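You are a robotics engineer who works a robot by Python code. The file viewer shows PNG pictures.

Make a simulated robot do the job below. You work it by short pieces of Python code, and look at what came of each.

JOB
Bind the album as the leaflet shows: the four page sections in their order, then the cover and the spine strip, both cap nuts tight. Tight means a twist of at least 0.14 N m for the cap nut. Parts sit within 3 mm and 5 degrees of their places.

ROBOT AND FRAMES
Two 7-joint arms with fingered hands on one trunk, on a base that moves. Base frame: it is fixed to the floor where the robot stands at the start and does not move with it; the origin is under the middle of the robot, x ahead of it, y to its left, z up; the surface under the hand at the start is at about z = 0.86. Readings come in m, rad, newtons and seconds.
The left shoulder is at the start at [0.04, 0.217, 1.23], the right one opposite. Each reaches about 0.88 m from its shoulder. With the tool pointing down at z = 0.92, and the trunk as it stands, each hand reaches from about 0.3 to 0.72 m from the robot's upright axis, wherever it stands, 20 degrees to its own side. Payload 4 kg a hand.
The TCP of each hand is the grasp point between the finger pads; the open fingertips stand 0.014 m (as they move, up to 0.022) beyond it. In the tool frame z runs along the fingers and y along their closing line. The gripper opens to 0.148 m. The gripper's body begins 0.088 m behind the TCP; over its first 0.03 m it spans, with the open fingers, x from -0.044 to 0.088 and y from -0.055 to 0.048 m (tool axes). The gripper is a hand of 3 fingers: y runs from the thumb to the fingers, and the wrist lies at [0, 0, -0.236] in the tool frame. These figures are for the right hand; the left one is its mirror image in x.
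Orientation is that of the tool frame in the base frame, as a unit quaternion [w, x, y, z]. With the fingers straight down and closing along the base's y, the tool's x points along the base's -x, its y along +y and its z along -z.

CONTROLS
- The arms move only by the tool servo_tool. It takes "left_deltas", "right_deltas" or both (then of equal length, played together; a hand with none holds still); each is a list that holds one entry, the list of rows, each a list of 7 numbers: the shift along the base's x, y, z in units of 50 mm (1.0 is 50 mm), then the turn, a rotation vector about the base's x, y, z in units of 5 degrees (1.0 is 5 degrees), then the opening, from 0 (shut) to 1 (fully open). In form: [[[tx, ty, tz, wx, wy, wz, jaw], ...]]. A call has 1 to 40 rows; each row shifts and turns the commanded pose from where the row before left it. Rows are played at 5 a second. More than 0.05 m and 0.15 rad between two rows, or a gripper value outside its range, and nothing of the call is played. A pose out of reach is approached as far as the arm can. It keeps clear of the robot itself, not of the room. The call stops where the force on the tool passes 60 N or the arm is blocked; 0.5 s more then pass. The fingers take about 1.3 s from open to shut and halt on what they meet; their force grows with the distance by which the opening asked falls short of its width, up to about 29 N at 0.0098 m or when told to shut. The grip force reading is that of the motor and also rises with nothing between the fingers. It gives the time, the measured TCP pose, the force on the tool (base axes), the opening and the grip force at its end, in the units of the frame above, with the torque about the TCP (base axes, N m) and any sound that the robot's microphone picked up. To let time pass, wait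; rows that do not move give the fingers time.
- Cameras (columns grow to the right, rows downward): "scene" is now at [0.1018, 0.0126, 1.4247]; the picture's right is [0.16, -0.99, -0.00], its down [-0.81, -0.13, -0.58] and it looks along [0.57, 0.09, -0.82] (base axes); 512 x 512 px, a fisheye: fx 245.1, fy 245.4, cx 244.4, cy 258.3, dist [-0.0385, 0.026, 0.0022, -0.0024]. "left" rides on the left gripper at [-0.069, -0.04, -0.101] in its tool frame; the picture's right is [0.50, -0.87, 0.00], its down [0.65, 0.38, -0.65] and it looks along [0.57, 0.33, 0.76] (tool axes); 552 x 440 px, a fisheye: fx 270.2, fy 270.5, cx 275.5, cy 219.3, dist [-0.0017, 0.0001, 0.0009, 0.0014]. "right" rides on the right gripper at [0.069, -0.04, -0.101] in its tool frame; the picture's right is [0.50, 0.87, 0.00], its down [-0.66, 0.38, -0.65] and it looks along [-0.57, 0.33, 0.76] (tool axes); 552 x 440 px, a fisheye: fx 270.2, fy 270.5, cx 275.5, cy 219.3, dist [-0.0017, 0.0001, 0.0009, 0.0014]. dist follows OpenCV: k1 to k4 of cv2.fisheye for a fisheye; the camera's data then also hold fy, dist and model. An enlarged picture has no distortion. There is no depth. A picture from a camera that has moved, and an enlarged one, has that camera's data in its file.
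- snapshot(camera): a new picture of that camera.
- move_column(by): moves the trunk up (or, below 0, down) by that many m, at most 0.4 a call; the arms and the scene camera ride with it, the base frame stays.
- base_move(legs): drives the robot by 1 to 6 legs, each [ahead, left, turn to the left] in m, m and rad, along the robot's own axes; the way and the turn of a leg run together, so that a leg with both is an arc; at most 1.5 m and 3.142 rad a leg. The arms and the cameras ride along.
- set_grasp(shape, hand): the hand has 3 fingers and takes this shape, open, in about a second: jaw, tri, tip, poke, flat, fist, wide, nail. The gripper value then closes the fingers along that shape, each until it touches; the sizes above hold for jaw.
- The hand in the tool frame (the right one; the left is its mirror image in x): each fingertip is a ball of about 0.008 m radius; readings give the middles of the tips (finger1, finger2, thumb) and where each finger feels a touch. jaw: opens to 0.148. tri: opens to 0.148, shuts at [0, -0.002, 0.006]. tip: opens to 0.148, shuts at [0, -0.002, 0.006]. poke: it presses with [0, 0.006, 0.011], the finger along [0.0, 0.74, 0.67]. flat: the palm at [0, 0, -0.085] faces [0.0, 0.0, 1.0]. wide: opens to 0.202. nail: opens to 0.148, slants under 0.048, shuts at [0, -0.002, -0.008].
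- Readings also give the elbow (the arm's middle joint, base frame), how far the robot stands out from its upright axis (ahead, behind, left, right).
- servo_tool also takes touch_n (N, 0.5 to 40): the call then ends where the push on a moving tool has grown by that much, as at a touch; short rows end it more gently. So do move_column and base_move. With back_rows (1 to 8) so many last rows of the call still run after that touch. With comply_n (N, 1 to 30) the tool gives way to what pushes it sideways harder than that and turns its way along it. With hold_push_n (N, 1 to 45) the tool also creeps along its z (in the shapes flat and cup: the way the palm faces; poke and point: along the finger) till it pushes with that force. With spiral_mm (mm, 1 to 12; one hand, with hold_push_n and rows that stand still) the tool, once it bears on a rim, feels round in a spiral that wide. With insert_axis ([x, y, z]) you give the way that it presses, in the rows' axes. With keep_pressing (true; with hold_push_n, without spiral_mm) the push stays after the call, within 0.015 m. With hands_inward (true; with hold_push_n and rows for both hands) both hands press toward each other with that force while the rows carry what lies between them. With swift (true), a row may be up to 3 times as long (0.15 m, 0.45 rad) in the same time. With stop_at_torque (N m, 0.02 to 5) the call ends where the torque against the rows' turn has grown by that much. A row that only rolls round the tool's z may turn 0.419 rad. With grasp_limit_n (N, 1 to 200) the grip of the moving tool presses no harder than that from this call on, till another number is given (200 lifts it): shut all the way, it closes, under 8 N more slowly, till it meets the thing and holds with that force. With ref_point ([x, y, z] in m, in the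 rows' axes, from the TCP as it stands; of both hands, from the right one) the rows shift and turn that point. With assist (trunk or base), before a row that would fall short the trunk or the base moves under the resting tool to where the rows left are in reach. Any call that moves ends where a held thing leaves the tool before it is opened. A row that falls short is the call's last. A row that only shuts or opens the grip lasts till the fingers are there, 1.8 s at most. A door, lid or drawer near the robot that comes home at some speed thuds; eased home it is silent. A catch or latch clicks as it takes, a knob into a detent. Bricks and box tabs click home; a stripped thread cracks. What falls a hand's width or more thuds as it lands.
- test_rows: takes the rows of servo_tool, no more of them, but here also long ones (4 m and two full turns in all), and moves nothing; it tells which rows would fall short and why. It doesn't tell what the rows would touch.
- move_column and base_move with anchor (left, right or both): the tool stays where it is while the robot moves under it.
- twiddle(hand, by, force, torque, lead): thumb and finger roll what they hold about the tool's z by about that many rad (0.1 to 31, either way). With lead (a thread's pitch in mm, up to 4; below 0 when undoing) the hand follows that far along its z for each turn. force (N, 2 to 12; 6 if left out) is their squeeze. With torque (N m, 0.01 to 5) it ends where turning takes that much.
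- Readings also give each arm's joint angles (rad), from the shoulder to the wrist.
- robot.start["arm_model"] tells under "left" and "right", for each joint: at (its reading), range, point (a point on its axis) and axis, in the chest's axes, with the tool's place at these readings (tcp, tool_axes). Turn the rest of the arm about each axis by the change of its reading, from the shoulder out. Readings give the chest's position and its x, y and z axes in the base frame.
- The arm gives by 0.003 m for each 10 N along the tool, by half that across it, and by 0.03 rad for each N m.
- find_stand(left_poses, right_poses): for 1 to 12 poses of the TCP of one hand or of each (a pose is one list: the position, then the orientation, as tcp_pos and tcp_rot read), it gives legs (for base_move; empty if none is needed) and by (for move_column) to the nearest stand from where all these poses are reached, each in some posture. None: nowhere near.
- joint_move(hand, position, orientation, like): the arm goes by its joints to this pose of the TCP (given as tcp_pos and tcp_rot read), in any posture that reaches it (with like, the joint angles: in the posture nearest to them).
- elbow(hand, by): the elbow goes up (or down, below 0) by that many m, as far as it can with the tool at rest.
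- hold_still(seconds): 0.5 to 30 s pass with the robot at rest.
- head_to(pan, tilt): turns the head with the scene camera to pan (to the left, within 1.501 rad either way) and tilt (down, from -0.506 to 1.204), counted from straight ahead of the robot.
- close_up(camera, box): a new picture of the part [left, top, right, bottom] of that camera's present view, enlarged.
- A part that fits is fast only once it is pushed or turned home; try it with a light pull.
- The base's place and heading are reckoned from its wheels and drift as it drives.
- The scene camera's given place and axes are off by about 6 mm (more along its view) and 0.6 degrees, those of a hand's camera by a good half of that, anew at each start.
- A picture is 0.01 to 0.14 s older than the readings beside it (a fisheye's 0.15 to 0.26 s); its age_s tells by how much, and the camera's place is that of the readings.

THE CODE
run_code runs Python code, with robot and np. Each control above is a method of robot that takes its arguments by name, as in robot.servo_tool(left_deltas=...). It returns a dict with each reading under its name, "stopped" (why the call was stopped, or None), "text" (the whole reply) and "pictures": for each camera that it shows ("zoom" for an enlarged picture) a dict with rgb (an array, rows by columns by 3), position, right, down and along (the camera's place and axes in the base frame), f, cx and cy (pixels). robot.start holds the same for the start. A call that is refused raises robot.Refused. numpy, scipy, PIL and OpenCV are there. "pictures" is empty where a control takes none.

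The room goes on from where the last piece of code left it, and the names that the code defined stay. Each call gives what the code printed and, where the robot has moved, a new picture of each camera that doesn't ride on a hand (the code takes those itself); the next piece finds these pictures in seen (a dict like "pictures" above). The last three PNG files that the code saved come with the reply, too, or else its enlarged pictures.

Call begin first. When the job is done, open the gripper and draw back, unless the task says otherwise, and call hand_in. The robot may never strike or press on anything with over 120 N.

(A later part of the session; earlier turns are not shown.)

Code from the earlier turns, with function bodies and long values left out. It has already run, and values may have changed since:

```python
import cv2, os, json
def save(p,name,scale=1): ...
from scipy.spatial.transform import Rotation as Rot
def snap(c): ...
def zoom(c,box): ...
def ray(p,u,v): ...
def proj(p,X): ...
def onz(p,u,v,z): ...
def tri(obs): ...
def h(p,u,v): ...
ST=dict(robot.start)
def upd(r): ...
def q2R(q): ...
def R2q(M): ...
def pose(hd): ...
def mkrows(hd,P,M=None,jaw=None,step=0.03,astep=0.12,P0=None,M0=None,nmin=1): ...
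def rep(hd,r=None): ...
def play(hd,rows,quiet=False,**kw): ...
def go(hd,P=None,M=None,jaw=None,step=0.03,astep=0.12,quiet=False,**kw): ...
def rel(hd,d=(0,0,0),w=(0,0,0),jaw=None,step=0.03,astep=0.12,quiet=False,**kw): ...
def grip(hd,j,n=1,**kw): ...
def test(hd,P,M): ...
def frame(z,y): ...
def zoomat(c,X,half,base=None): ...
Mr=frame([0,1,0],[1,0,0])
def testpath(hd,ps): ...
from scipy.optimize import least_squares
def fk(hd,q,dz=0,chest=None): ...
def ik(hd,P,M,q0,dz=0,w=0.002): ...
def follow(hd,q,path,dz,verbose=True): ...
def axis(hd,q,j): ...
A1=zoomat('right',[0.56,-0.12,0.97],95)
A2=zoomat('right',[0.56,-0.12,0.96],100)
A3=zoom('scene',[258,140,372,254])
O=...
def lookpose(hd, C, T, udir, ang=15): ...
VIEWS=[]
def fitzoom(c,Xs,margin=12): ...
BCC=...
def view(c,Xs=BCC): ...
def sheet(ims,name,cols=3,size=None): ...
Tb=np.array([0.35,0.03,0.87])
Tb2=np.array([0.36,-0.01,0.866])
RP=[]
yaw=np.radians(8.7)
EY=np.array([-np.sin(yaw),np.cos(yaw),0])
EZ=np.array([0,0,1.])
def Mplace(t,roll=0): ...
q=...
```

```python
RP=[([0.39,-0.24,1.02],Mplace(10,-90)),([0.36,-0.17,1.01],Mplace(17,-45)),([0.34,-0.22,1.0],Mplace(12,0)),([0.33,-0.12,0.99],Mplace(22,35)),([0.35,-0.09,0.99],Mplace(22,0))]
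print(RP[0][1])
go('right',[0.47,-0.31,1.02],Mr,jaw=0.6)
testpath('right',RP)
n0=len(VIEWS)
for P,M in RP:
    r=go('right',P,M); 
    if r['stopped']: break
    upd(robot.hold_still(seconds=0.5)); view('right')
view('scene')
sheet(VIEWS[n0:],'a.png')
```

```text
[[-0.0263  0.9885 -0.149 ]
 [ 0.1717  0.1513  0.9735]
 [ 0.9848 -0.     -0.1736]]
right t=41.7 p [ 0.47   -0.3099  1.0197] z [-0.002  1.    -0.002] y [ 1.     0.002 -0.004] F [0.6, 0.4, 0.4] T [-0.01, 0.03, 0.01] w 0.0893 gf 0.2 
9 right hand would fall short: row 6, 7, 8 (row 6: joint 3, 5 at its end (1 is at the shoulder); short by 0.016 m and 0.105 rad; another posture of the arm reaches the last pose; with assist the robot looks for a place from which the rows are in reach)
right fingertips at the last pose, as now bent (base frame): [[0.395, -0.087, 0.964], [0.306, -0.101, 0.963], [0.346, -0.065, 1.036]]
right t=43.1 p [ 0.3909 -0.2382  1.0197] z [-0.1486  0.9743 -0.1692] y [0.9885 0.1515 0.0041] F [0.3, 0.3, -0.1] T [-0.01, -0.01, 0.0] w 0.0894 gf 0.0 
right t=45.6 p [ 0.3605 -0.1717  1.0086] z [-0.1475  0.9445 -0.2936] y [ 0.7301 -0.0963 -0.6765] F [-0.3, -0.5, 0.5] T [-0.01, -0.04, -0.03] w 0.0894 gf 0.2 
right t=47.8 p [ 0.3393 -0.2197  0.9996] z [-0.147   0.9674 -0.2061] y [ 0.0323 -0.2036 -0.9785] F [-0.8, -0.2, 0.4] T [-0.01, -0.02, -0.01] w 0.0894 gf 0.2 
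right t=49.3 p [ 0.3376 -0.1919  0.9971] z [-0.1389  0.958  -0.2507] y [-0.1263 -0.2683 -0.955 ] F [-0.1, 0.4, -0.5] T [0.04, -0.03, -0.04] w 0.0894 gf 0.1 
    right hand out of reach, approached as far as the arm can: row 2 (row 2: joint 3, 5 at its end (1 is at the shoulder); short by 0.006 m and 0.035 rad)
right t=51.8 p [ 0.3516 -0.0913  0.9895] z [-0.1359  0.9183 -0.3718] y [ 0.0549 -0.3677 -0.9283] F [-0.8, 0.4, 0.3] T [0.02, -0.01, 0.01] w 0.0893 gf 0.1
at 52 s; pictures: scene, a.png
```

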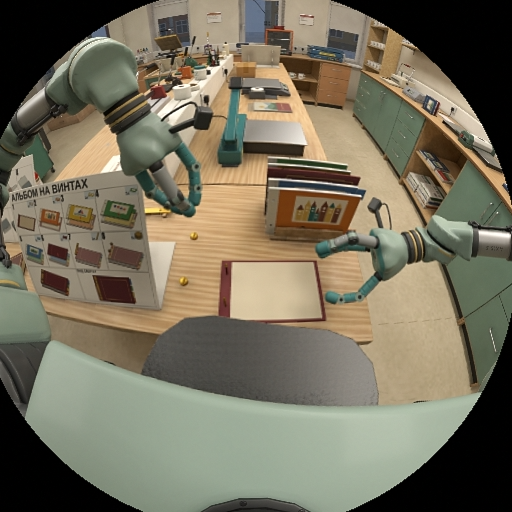

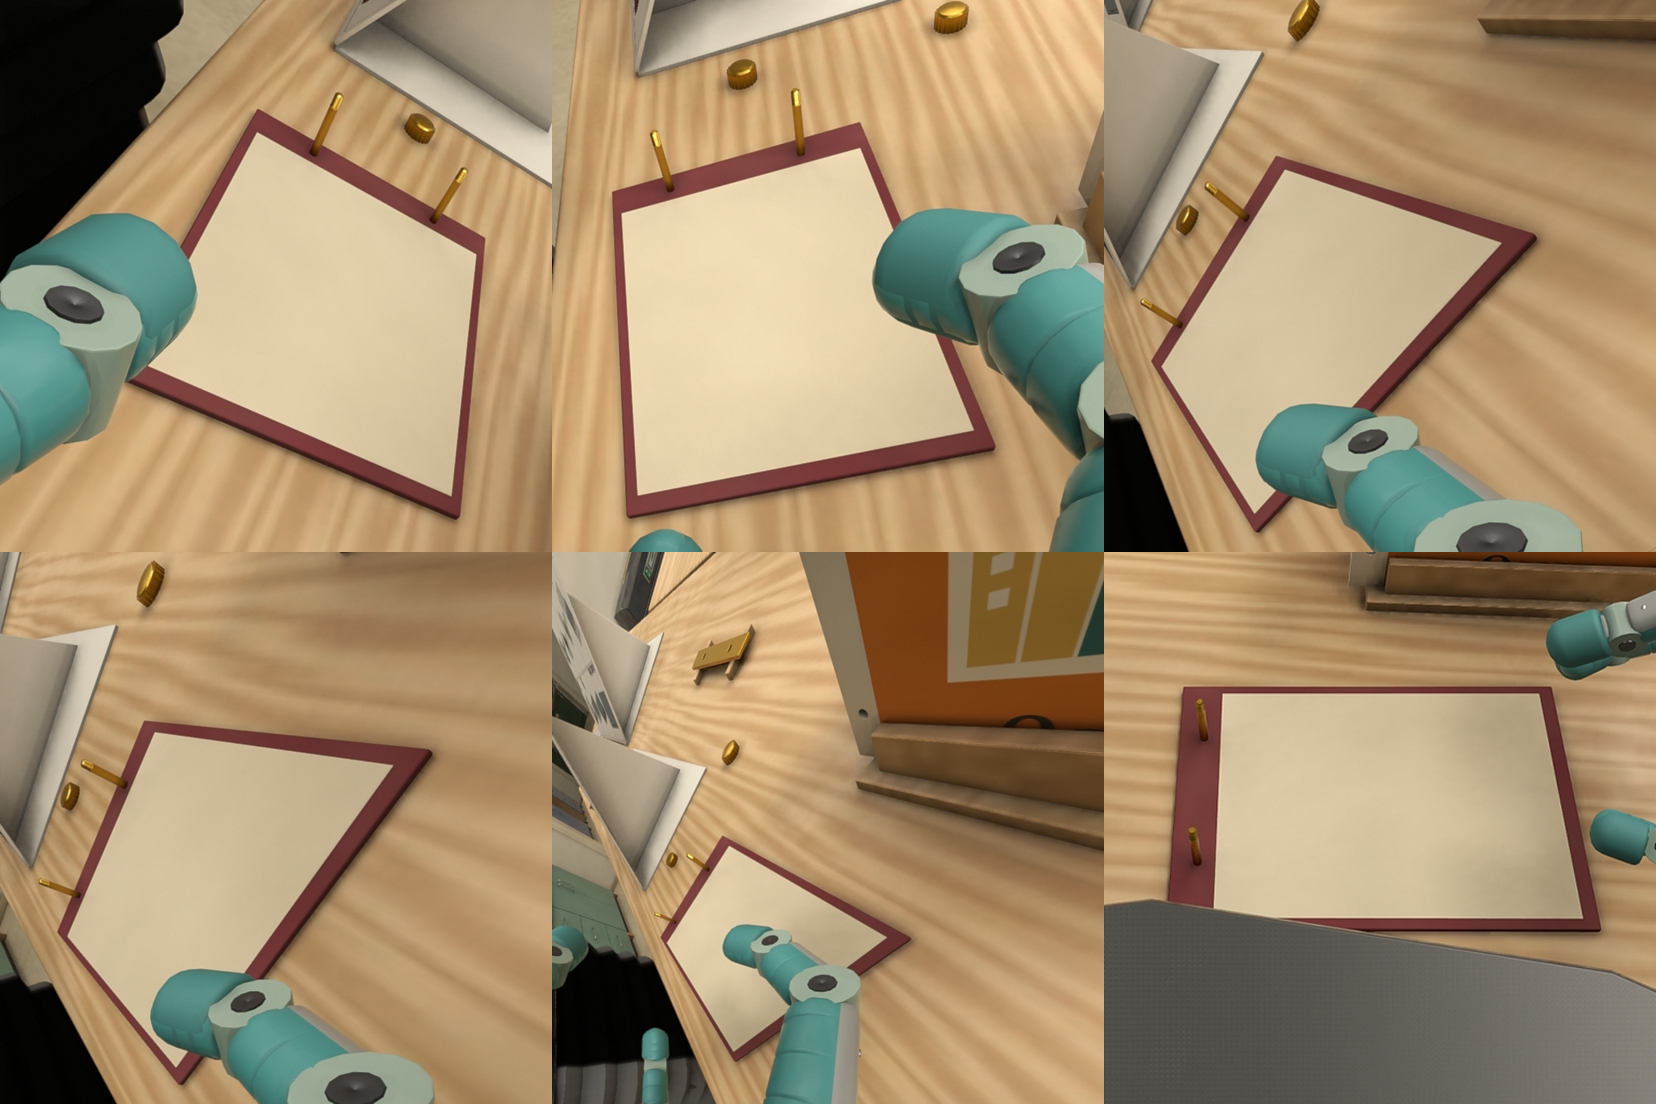

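```python
from scipy.ndimage import map_coordinates, gaussian_filter
CAL={c:np.zeros(6) for c in('scene','left','right')}
def axes(p): return np.column_stack([p['right'],p['down'],p['along']])
def corr(p,cal=None,extra=None):
    c=(cal or CAL)[p['cam']].copy()
    if extra is not None: c=c+extra
    B=axes(p['base']); Rw=Rot.from_rotvec(B@c[3:]).as_matrix()
    o=dict(p); o['position']=np.array(p['position'])+B@c[:3]
    for k in('right','down','along'): o[k]=Rw@np.array(p[k])
    return o
def rays(p,uv):
    uv=np.asarray(uv,float); f=p['f']; fy=p.get('fy',f); x=(uv[:,0]-p['cx'])/f;y=(uv[:,1]-p['cy'])/fy
    assert p.get('model','')!='fisheye'
    d=np.c_[x,y,np.ones(len(x))]; d/=np.linalg.norm(d,axis=1)[:,None]
    return d@axes(p).T
def rect(g):
    cx,cy,z,a,w,l=g; ex=np.array([np.cos(a),np.sin(a),0]);ey=np.array([-np.sin(a),np.cos(a),0]);c=np.array([cx,cy,z])
    return [c+ex*w/2+ey*l/2,c+ex*w/2-ey*l/2,c-ex*w/2-ey*l/2,c-ex*w/2+ey*l/2]
def edge_bm(p,A,B,C,srch):
    im=p['rgb'].astype(float); H,W=im.shape[:2]; out=[]
    a,b,c=proj(p,A),proj(p,B),proj(p,C); t=(b-a)/np.linalg.norm(b-a); n=np.array([-t[1],t[0]])
    if n@(c-a)>0: n=-n
    s=np.arange(-srch,srch+.01,0.25)
    for f in np.linspace(0.06,0.94,30):
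        m=proj(p,A+(B-A)*f); xy=m+s[:,None]*n
        if xy.min()<1 or xy.max()>W-2: continue
        pr=np.array([map_coordinates(im[...,k],[xy[:,1],xy[:,0]],order=1) for k in range(3)])
        g=gaussian_filter(pr[1],3); d=-np.gradient(g); i=np.argmax(d)
        if i<12 or i>len(s)-13: continue
        ins=pr[:,i-11]; ou=pr[:,i+11]
        if not(ins[0]>ins[1]>ins[2] and ins[1]>120 and ins[1]>0.8*ins[0] and ou[1]<0.72*ou[0] and ou[1]<100): continue
        ww=d[i-8:i+9].clip(0); out.append(m+n*(ww@s[i-8:i+9]/ww.sum()))
    return np.array(out).reshape(-1,2)
G=np.array([0.362,-0.008,0.866,yaw,0.141,0.195])
CAMS=['scene','left','right']
EXTRA=np.zeros((len(VIEWS),6))
def bundle(srch):
    global G,EXTRA
    obs=[]
    for i,v in enumerate(VIEWS):
        p=corr(v,extra=EXTRA[i]); Cs=rect(G)
        for k in range(4):
            e=edge_bm(p,Cs[k],Cs[(k+1)%4],np.mean(Cs,0),srch)
            if len(e)>=5: obs.append((i,k,e))
    def f(x):
        g=x[:6]; cal={c:x[6+6*j:12+6*j] for j,c in enumerate(CAMS)}; ex=x[24:].reshape(-1,6); Cs=rect(g); res=[]
        ps=[corr(v,cal,ex[i]) for i,v in enumerate(VIEWS)]
        for i,k,e in obs:
            p=ps[i]; n=np.cross(Cs[k]-p['position'],Cs[(k+1)%4]-p['position']); n/=np.linalg.norm(n)
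            res.append(rays(p,e)@n/0.0015)
        for c in CAMS: res.append(cal[c]/np.array([.005]*3+[.008]*3))
        res.append((ex/np.array([.0004]*3+[.0008]*3)).ravel())
        return np.concatenate(res)
    x0=np.r_[G,np.concatenate([CAL[c] for c in CAMS]),EXTRA.ravel()]
    s=least_squares(f,x0,x_scale=0.001,loss='soft_l1',max_nfev=15)
    G=s.x[:6]; EXTRA=s.x[24:].reshape(-1,6)
    for j,c in enumerate(CAMS): CAL[c]=s.x[6+6*j:12+6*j]
    n=sum(len(e) for _,_,e in obs)
    print(len(obs),n,'rms mrad',np.sqrt(np.mean(s.fun[:n]**2))*1.5,G); 
    return s
for sr in (30,14,8): s=bundle(sr)
print(CAL); print(EXTRA*1000)
```

```text
53 1426 rms mrad 3.9922700208392268 [ 0.3611 -0.0082  0.8646  0.1569  0.1449  0.1971]
53 1441 rms mrad 0.13758788823561485 [ 0.3613 -0.0073  0.8632  0.1575  0.1451  0.1975]
53 1442 rms mrad 0.13601134679284552 [ 0.3613 -0.0074  0.8632  0.1575  0.1451  0.1975]
{'scene': array([-0.004 ,  0.0007,  0.0031, -0.005 , -0.0087,  0.0002]), 'left': array([-0.0028,  0.0002,  0.0013,  0.0046, -0.0037,  0.0032]), 'right': array([ 0.0008,  0.    , -0.0008,  0.0002, -0.0025,  0.0015])}
[[-0.0093  0.0233  0.0621 -0.0621 -0.0537  0.005 ]
 [-0.8039 -0.0194  1.2969 -0.3666 -0.6829 -0.2102]
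 [ 0.1521 -0.0371 -1.0318  0.4911  0.3499  0.1224]
 [ 0.0004 -0.1949 -0.3918  0.5704 -0.1759  0.1924]
 [ 0.2156  0.0978  1.1628 -0.552   0.1533  0.3876]
 [-0.1181 -0.0614 -0.1665  0.2496 -0.0947 -0.6282]
 [ 0.1451  0.0336  0.4232 -0.3272  0.3133  0.0556]
 [-0.0128  0.1813 -0.2934  0.0089 -0.0113  0.0147]
 [ 0.1005  0.0268  0.2316 -0.3908 -0.1314 -0.4144]
 [-0.4759 -1.1972 -0.1725  0.6047 -0.5509 -0.4313]
 [-0.0915 -0.0899 -0.2101  0.9848  0.009   0.2516]
 [-0.0153  0.6478  0.4324 -0.325   0.0734  0.5096]
 [ 0.526   0.1036 -0.1678 -0.5428  0.5947  0.0931]
 [-0.0107 -0.0188 -0.0447  0.0195 -0.0055 -0.0032]]
at 52 s; pictures: none, as the robot has not moved
```

```python
CV=[corr(v,extra=EXTRA[i]) for i,v in enumerate(VIEWS)]
yaw=G[3]; EY=np.array([-np.sin(yaw),np.cos(yaw),0]); EX=np.array([np.cos(yaw),np.sin(yaw),0]); C0=G[:3].copy()
def alb(X): X=np.array(X)-C0; return np.array([X@EX,X@EY,X[2]])
def unalb(a): return C0+a[0]*EX+a[1]*EY+a[2]*EZ
k=512/552
far,e=tri([(CV[0],97*k,152*k),(CV[7],241,404),(CV[8],463,170),(CV[9],796-552,91),(CV[10],1208-1104,185),(CV[11],84,764-552)]); print(far,alb(far),np.array(e))
near,e=tri([(CV[0],89*k,280*k),(CV[7],384,379),(CV[8],338,95),(CV[9],654-552,133),(CV[10],1143-1104,302),(CV[11],42,882-552)]); print(near,alb(near),np.array(e))
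def crop(p,X,half,size=400,marks=(),col=(255,0,0)):
    u,v=proj(p,X); sc=size/(2*half)
    A=np.array([[sc,0,size/2-sc*u],[0,sc,size/2-sc*v]])
    im=cv2.warpAffine(p['rgb'],A,(size,size),flags=cv2.INTER_CUBIC)
    for m in marks:
        m=np.atleast_2d(m); pts=np.array([A@np.r_[proj(p,x),1] for x in m])
        if len(pts)==1: cv2.drawMarker(im,tuple(int(round(t)) for t in pts[0]),col,cv2.MARKER_CROSS,9,1)
        else: cv2.polylines(im,[np.round(pts*16).astype(np.int32)],False,col,1,cv2.LINE_AA,4)
    return im
def circ(X,r,n=EZ,N=32):
    n=np.array(n,float);a=np.cross(n,[0.3,0.9,0.1]);a/=np.linalg.norm(a);b=np.cross(n,a)
    return np.array([X+r*(np.cos(t)*a+np.sin(t)*b) for t in np.linspace(0,2*np.pi,N)])
ims=[]
for X in(far,near):
    B=np.r_[X[:2],C0[2]]
    for i in(0,7,8,9): ims.append(crop(CV[i],(X+B)/2,40,400,[circ(X,0.0025),circ(B,0.0025)],(0,255,255)))
sheet(ims,'a.png',4,400)
def mk(p,cam,base): o=dict(p); o['cam']=cam; o['base']=base; return corr(o)
Bs=VIEWS[0]['base']
ctool=np.array([[0.5,0.866,0],[-0.655,0.378,-0.654],[-0.567,0.327,0.756]]).T
Br=dict(zip(('right','down','along'),(Mr@ctool).T))
mp={id(A1):mk(A1,'right',Br),id(A2):mk(A2,'right',Br),id(A3):mk(A3,'scene',Bs)}
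RK={}
for k_,o in O.items():
    X,e=tri([(mp[id(p)],u,v) for p,u,v in o]); RK[k_]=X; print(k_,X,np.array(e))
```

```text
[0.3839 0.1065 0.9007] [0.0402 0.1089 0.0375] [0.0005 0.0008 0.0005 0.0009 0.0003 0.0007]
[0.3045 0.0938 0.9005] [-0.0402  0.1088  0.0373] [0.0005 0.0006 0.0009 0.0006 0.0005 0.0012]
or_TL [0.5127 0.0335 1.0136] [0.0014 0.0022 0.0034]
or_TR [ 0.5333 -0.178   1.0145] [0.0011 0.0032 0.004 ]
bl_TL [0.5455 0.0369 1.015 ] [0.0018 0.0018]
bl_TR [ 0.5657 -0.1741  1.015 ] [0.0033 0.0033]
co_TL [0.5763 0.0436 1.0218] [0.0014 0.0029 0.0039]
co_TR [ 0.6005 -0.1855  1.023 ] [0.0031 0.0031]
ye_TL [0.6092 0.0436 1.015 ] [0.0023 0.0023]
ye_TR [ 0.6303 -0.1675  1.015 ] [0.0029 0.0029]
gr_TL [0.6413 0.0469 1.0146] [0.0017 0.0017]
gr_TR [ 0.6611 -0.1636  1.0153] [0.0031 0.0031]
or_tab_bot [ 0.5353 -0.2032  0.8748] [0.0011 0.0011]
or_tab_top [ 0.5362 -0.2029  0.9045] [0.0019 0.0019]
or_hole_top [0.5129 0.0216 0.9822] [0.0023 0.0023]
or_hole_bot [0.5135 0.0211 0.9006] [0.0025 0.0025]
rack_base [ 0.5205 -0.1805  0.8607] [0.0015 0.0015]
at 52 s; pictures: a.png
```

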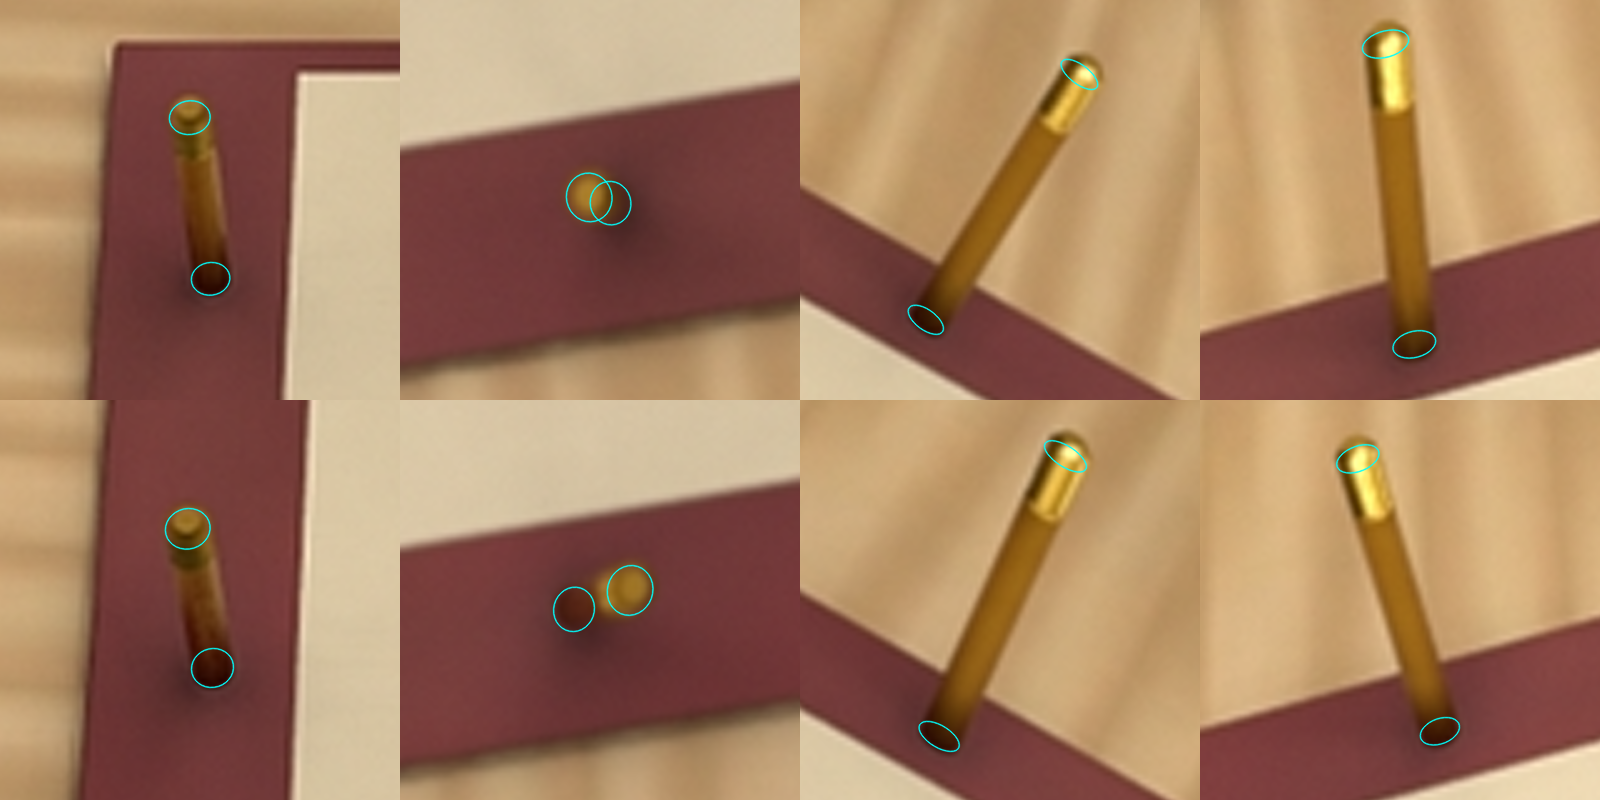

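```python
POSTA=[np.array([0.04,0.1089,0.0375]),np.array([-0.04,0.1089,0.0375])]
ra=np.radians(5.56); RX=np.array([np.cos(ra),np.sin(ra),0]); RY=np.array([-np.sin(ra),np.cos(ra),0])
Mk=frame(RY,RX)
def cz(c,X,half):
    b=snap(c); bb=dict(b); bb['cam']=c; bb['base']={k:v for k,v in b.items() if k!='rgb'}
    z=dict(zoomat(c,X,half,corr(bb))); z['cam']=c; z['base']=bb['base']; return corr(z)
def cfull(c):
    b=dict(snap(c)); b['cam']=c; b['base']={k:v for k,v in b.items() if k!='rgb'}; return corr(b)
def over(p,marks,scale=2,col=(0,255,255)):
    im=cv2.resize(p['rgb'],None,fx=scale,fy=scale,interpolation=cv2.INTER_CUBIC)
    for m in marks:
        m=np.atleast_2d(m); pts=np.array([(proj(p,x)+.5)*scale-.5 for x in m])
        if len(pts)==1: cv2.drawMarker(im,tuple(int(round(t)) for t in pts[0]),col,cv2.MARKER_CROSS,9,1)
        else: cv2.polylines(im,[np.round(pts*16).astype(np.int32)],False,col,1,cv2.LINE_AA,4)
    return im
OE=np.array([0.5335,-0.175,1.013])   # orange top right front corner
def plate_marks(E,t=0.006,L=0.21,H=0.148):
    return [np.array([E+L*RY,E,E-H*EZ]),np.array([E+t*RX+L*RY,E+t*RX,E+t*RX-H*EZ])]
go('right',[0.40,-0.25,1.0],Mplace(5,-20),jaw=0.14,quiet=True)
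go('right',[0.47,-0.29,0.98],Mk,quiet=True)
GP=OE+0.003*RX+0.0035*RX+0.009*RY; GP[2]=0.94
go('right',GP-0.07*RY,Mk)
B1=cz('right',OE-0.04*EZ,110)
go('right',GP-0.035*RY,Mk,touch_n=3); upd(robot.hold_still(seconds=0.5))
B2=cz('right',OE-0.04*EZ,110); B3=cz('scene',GP,40)
mks=sum([plate_marks(OE+i*0.032*RX) for i in(0,1)],[])
save(over(B1,mks),'a.png');save(over(B2,mks),'b.png');save(over(B3,mks),'c.png')
```

```text
right t=59.1 p [ 0.5461 -0.2366  0.9395] z [-0.0979  0.9952  0.0019] y [0.9952 0.0979 0.0021] F [0.7, 1.2, -0.1] T [0.01, -0.02, 0.01] w 0.0205 gf 0.1 
right t=61.5 p [ 0.5424 -0.1997  0.9399] z [-0.0959  0.9954  0.002 ] y [0.9954 0.0959 0.0001] F [0.2, 0.6, -0.7] T [0.03, 0.0, 0.03] w 0.0205 gf 0.1
at 62 s; pictures: scene, a.png, b.png, c.png
```

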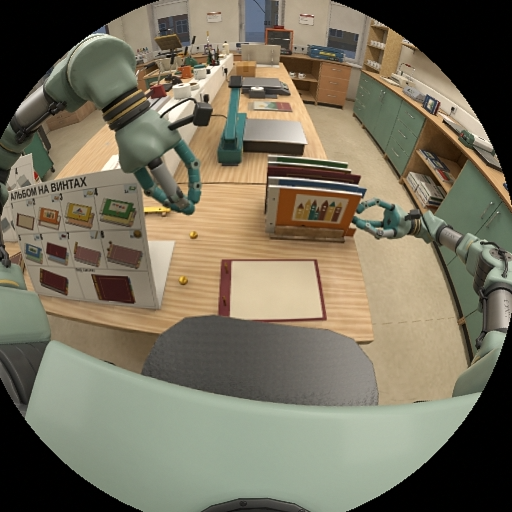

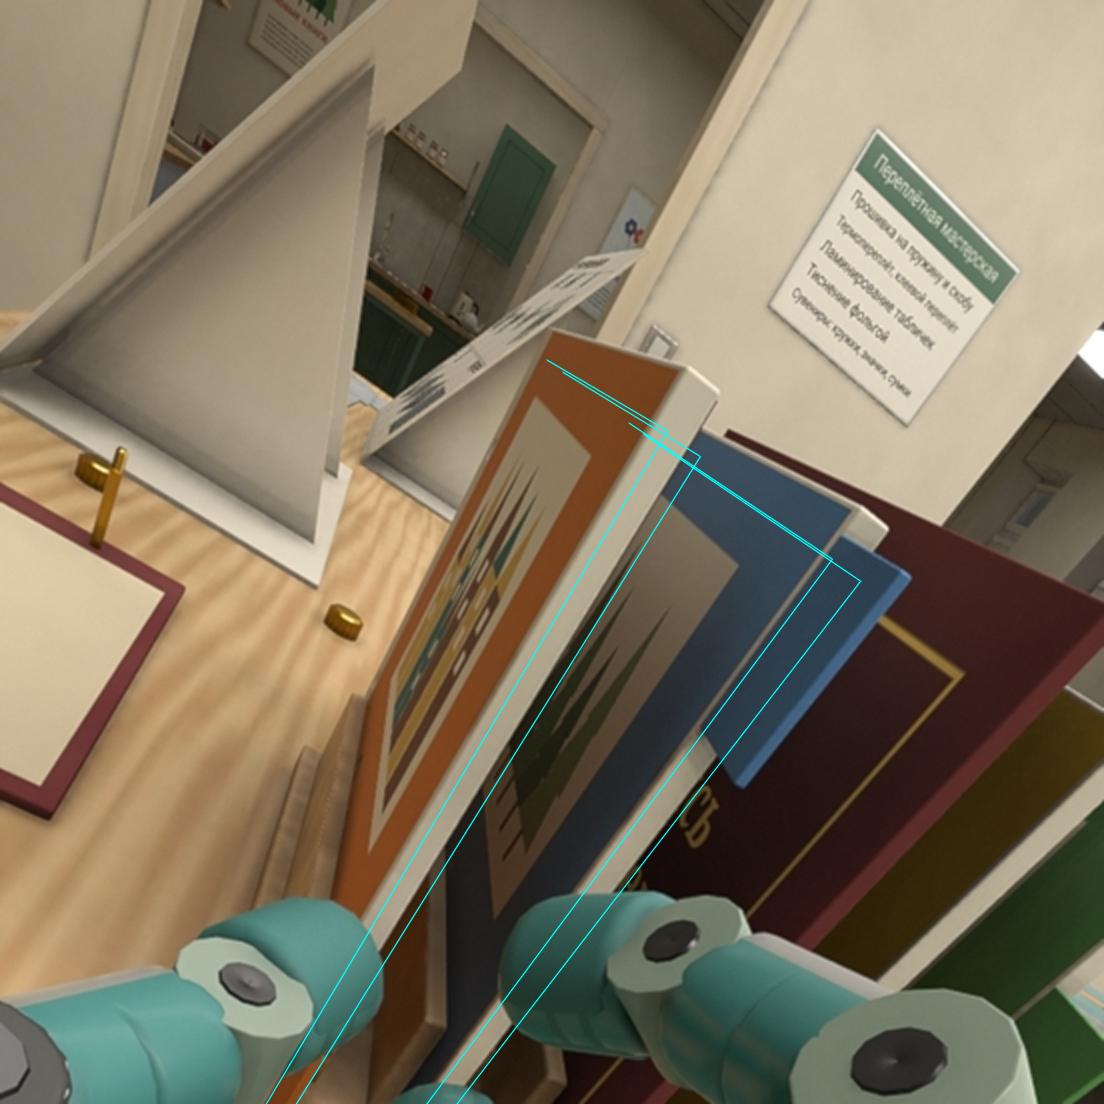

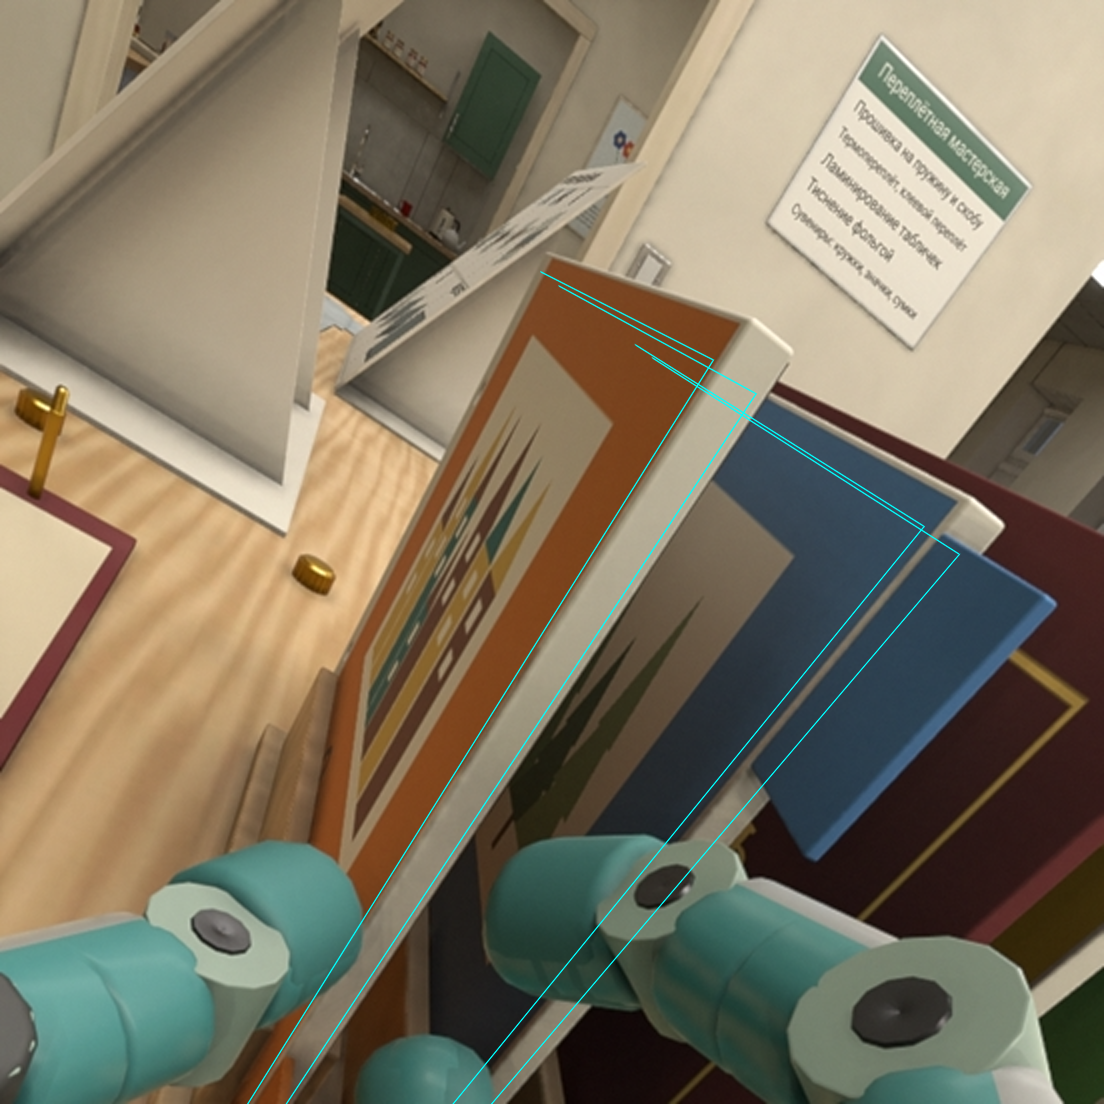

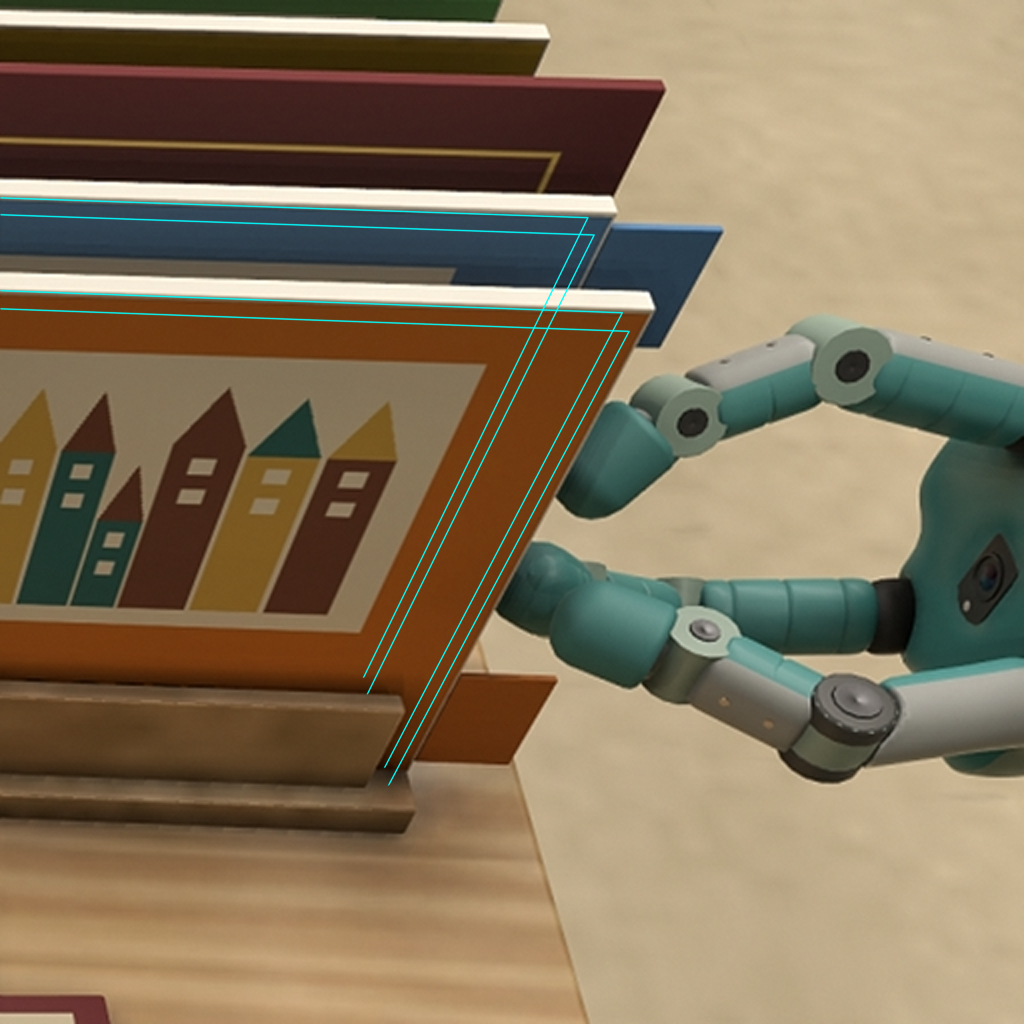

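```python
def still(t=0.6): upd(robot.hold_still(seconds=t))
go('right',GP-0.10*RY+0.07*EZ-0.02*RX,Mk); still()
B4=cz('right',OE+0.04*RY+0.04*RX,100)
go('right',GP-0.10*RY+0.02*EZ+0.08*RX,Mk); still()
B5=cz('right',OE+0.04*RY+0.04*RX,120)
B6=cz('scene',OE+0.1*RY+0.04*RX-0.03*EZ,57)
print(tri([h(B2,744,318),h(B3,654,310)]),tri([h(B2,958,496),h(B3,616,215)]))
save(over(B4,[]),'a.png');save(over(B5,[]),'b.png');save(over(B6,[]),'c.png')
```

```text
right t=63.2 p [ 0.5299 -0.268   1.0087] z [-0.0879  0.9961  0.0003] y [ 0.9961  0.0879 -0.006 ] F [0.4, -0.1, 0.5] T [-0.02, 0.01, -0.01] w 0.0205 gf 0.1 
right t=65.2 p [ 0.5803 -0.2621  0.9827] z [-0.0919  0.9958 -0.002 ] y [ 0.9958  0.0919 -0.0001] F [-0.4, 0.2, 0.0] T [0.02, 0.02, 0.0] w 0.0205 gf 0.1 
    right hand out of reach, approached as far as the arm can: row 3 (row 3: the arm is stretched; short by 0.027 m and 0.0 rad)
(array([ 0.5339, -0.178 ,  1.0176]), [0.000636070269745119, 0.0006355762805321131]) (array([ 0.5656, -0.1745,  1.0174]), [0.000565665787854602, 0.0005651320610915573])
at 66 s; pictures: scene, a.png, b.png, c.png
```

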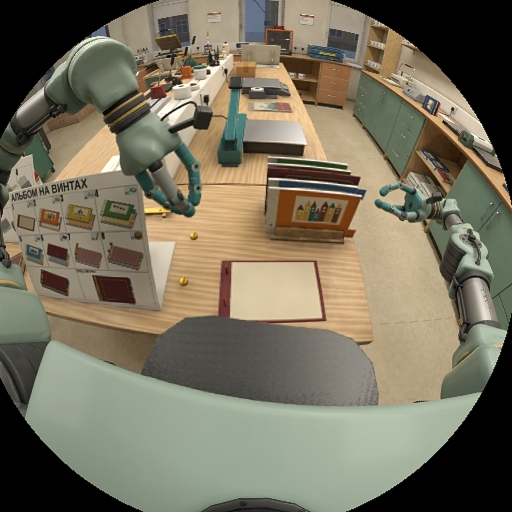

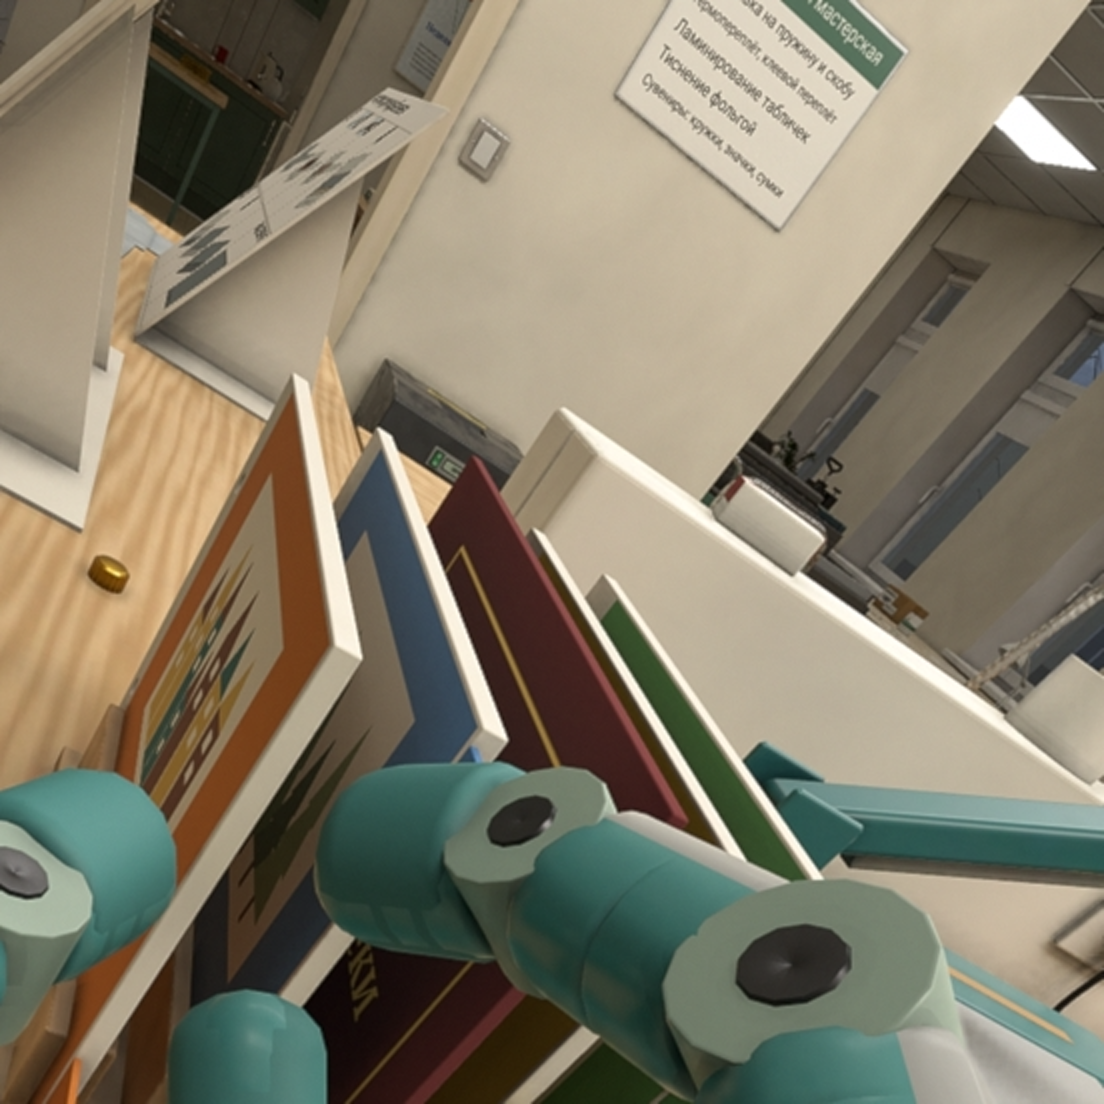

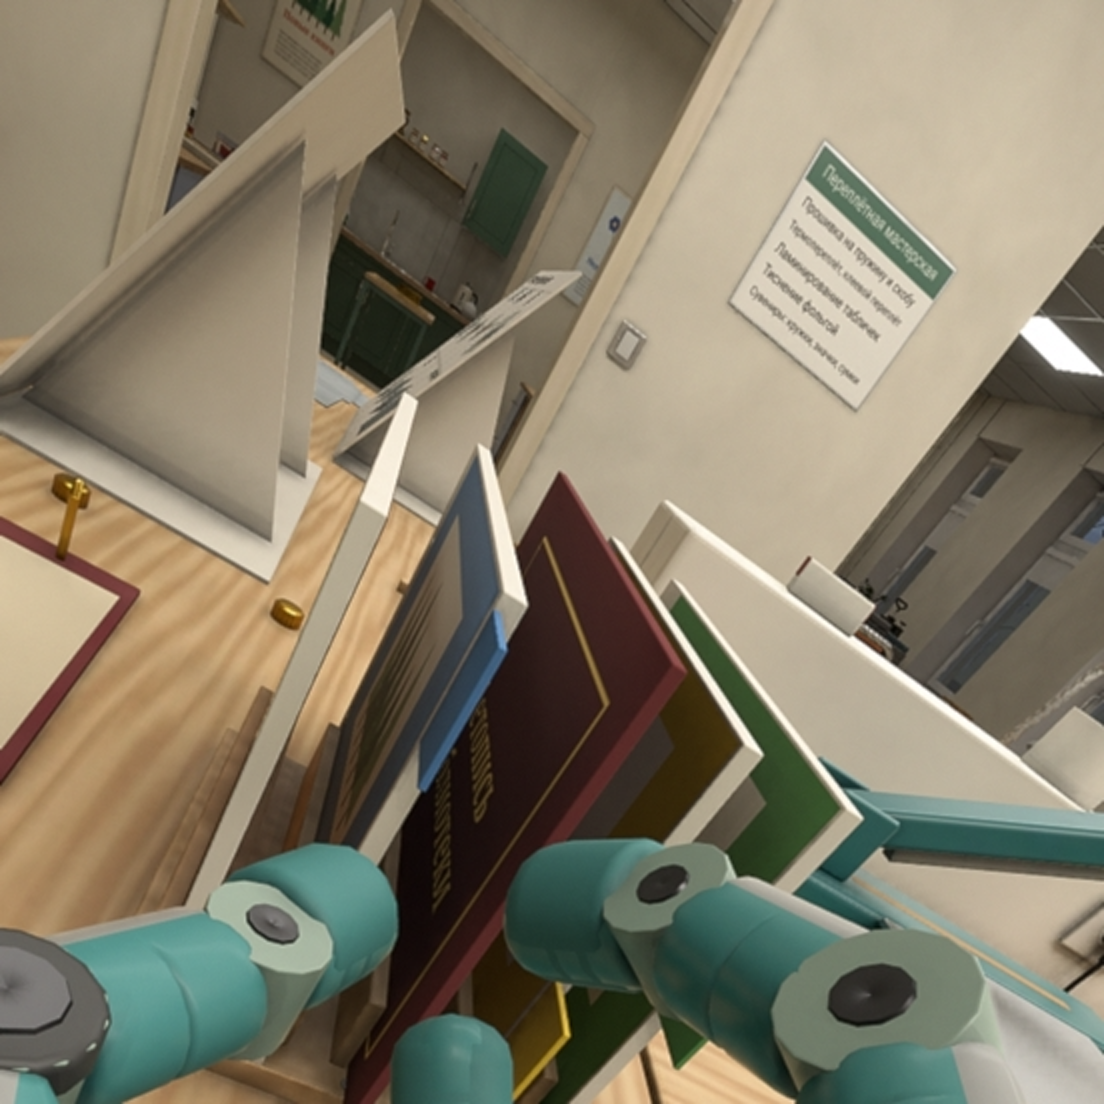

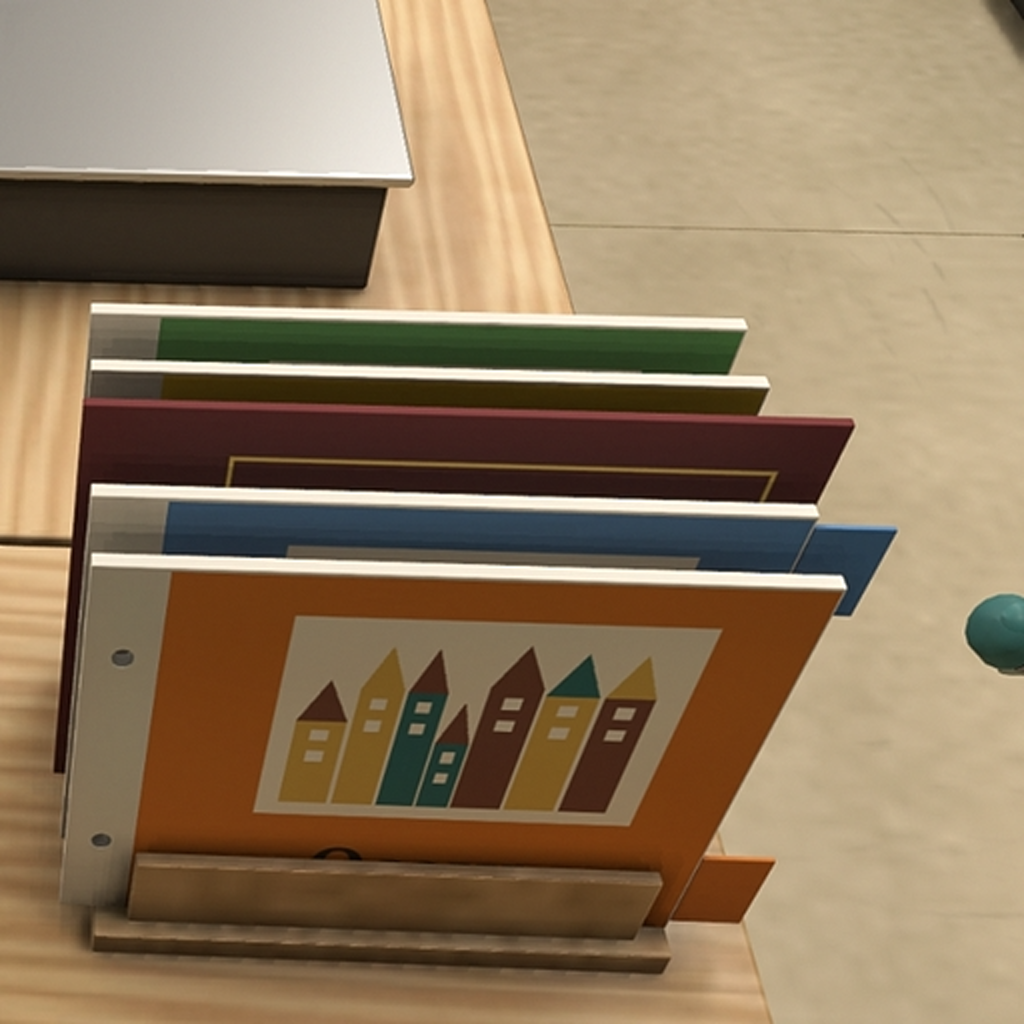

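```python
O2={'or_TL':[h(B4,293,375),h(B5,404,393),h(B6,91,566)],'or_TR':[h(B2,744,318),h(B4,334,642),h(B5,361,499),h(B6,846,589)],
'or_TRb':[h(B2,794,354),h(B4,362,658),h(B5,386,515),h(B6,843,575)],
'bl_TL':[h(B4,377,428),h(B5,478,445),h(B6,91,496)],'bl_TR':[h(B2,958,496),h(B4,483,728),h(B5,505,594),h(B6,818,517)],
'co_TL':[h(B4,473,456),h(B5,559,472),h(B6,84,405)],'co_TR':[h(B5,672,665),h(B6,854,427)],'co_TRb':[h(B5,686,674),h(B6,852,418)],
'ye_TL':[h(B4,533,529),h(B5,611,538),h(B6,91,370)],'ye_TR':[h(B5,745,743),h(B6,769,388)],
'gr_TL':[h(B4,604,575),h(B5,672,579),h(B6,91,315)],'gr_TR':[h(B5,847,807),h(B6,746,331)],
'bl_tab':[h(B2,1046,596),h(B5,499,645),h(B6,897,530)],'nut_far':[h(B2,315,568),h(B4,110,569),h(B5,288,609)]}
for k_,o in O2.items():
    X,e=tri(o); RK[k_]=X; print(k_,X,np.array(e))
def onplane(p,u,v,X0,n):
    o,d=ray(p,u,v); return o+d*((X0-o)@n)/(d@n)
d=RK['or_TL']-RK['or_TR']; print(np.linalg.norm(d),np.degrees(np.arctan2(-d[0],d[1])))
for n,uv in dict(h1=(122,658),h2=(101,840),h1l=(111,658),h1r=(133,658),bl=(60,903),tabt=(775,861),tabb=(742,923),div=(660,884)).items():
    X=onplane(*h(B6,*uv),RK['or_TR'],RX)-RK['or_TR']; print(n,X@RY,X[2])
```

```text
or_TL [0.5116 0.0333 1.0173] [0.0005 0.0008 0.0009]
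or_TR [ 0.5335 -0.178   1.0176] [0.0005 0.0004 0.0004 0.001 ]
or_TRb [ 0.5394 -0.178   1.0178] [0.0006 0.0004 0.0008 0.001 ]
bl_TL [0.5437 0.0368 1.0173] [0.0002 0.0006 0.0008]
bl_TR [ 0.5658 -0.1745  1.0173] [0.0006 0.0003 0.0003 0.001 ]
co_TL [0.5765 0.043  1.0255] [0.0002 0.0008 0.0008]
co_TR [ 0.6002 -0.1861  1.0257] [0.0005 0.0005]
co_TRb [ 0.6038 -0.1858  1.026 ] [0.0008 0.0008]
ye_TL [0.608  0.0435 1.0171] [0.0003 0.0009 0.0008]
ye_TR [ 0.6296 -0.1678  1.0179] [0.0004 0.0004]
gr_TL [0.6398 0.0467 1.0171] [0.0005 0.0007 0.0004]
gr_TR [ 0.6616 -0.1643  1.0178] [0.0001 0.0001]
bl_tab [ 0.5685 -0.199   1.0139] [0.0007 0.001  0.0007]
nut_far [0.4801 0.2155 0.8659] [0.0011 0.0001 0.001 ]
0.21247130736806855 5.911201592844469
h1 0.20050814585486607 -0.03389086743886671
h2 0.20033918596279426 -0.11428885444789527
h1l 0.20382246502736248 -0.034055632111988476
h1r 0.19719736564131918 -0.03372627869793032
bl 0.21223177615788824 -0.1478114770926222
tabt -0.023707870442649687 -0.11044973043928819
tabb -0.024872982599767404 -0.1423106532705254
div 0.00938984067732924 -0.1241677253395731
at 66 s; pictures: none, as the robot has not moved
```

```python
ra=np.radians(5.9); RX=np.array([np.cos(ra),np.sin(ra),0]); RY=np.array([-np.sin(ra),np.cos(ra),0]); Mk=frame(RY,RX)
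def goto(hd,P,M,tol=0.0015,**kw):
    r=go(hd,P,M,quiet=True,**kw)
    if not r['stopped']:
        p,m=pose(hd)
        if np.linalg.norm(p-P)>tol or Rot.from_matrix(M@m.T).magnitude()>0.006: r=go(hd,P,M,quiet=True,**{k:v for k,v in kw.items() if k!='jaw'})
    rep(hd,r); return r
def info(r,keys=('touch','mean force','fingertips','sound','heard')):
    for l in r['text'].split('\n'):
        if any(k in l for k in keys): print('   ',l)
GP=RK['or_TR']+0.007*RX+0.010*RY; GP[2]=0.9435
go('right',GP-0.08*RY,Mk,quiet=True)
goto('right',GP-0.035*RY,Mk)
r=rel('right',0.035*RY,step=0.005,touch_n=3); info(r); still()
save(over(cz('right',GP,90),[]),'a.png'); save(over(cz('scene',GP,35),[]),'b.png')
```

```text
right t=69.2 p [ 0.5424 -0.2027  0.9431] z [-0.1038  0.9946 -0.0018] y [ 0.9946  0.1038 -0.0041] F [-0.4, 0.7, 0.0] T [0.04, 0.0, -0.03] w 0.0205 gf 0.0 
right t=71.3 p [ 0.5396 -0.1759  0.9421] z [-0.0998  0.995   0.0001] y [ 0.995   0.0998 -0.002 ] F [-2.6, -1.3, -1.4] T [0.04, -0.08, -0.07] w 0.02 gf 0.0 STOP:stopped in row 8 (right hand): the force on the tool changed by as much as was asked; the commanded pose now lies on the row's line, as far along as the tool got
    right_touch: [[0.0405, 0.0282, -0.0235], -, -]
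    left_fingertips: [[-0.01, 0.0059, 0.006], [0.0106, 0.0053, 0.0059], [0.0003, -0.0122, 0.0059]]
    right_fingertips: [[0.0145, 0.0077, 0.0056], [-0.0162, 0.0093, 0.006], [0.0005, -0.0178, 0.0059]]
    right_touch: [[0.0405, 0.0282, -0.0235], -, -]
at 72 s; pictures: scene, a.png, b.png
```

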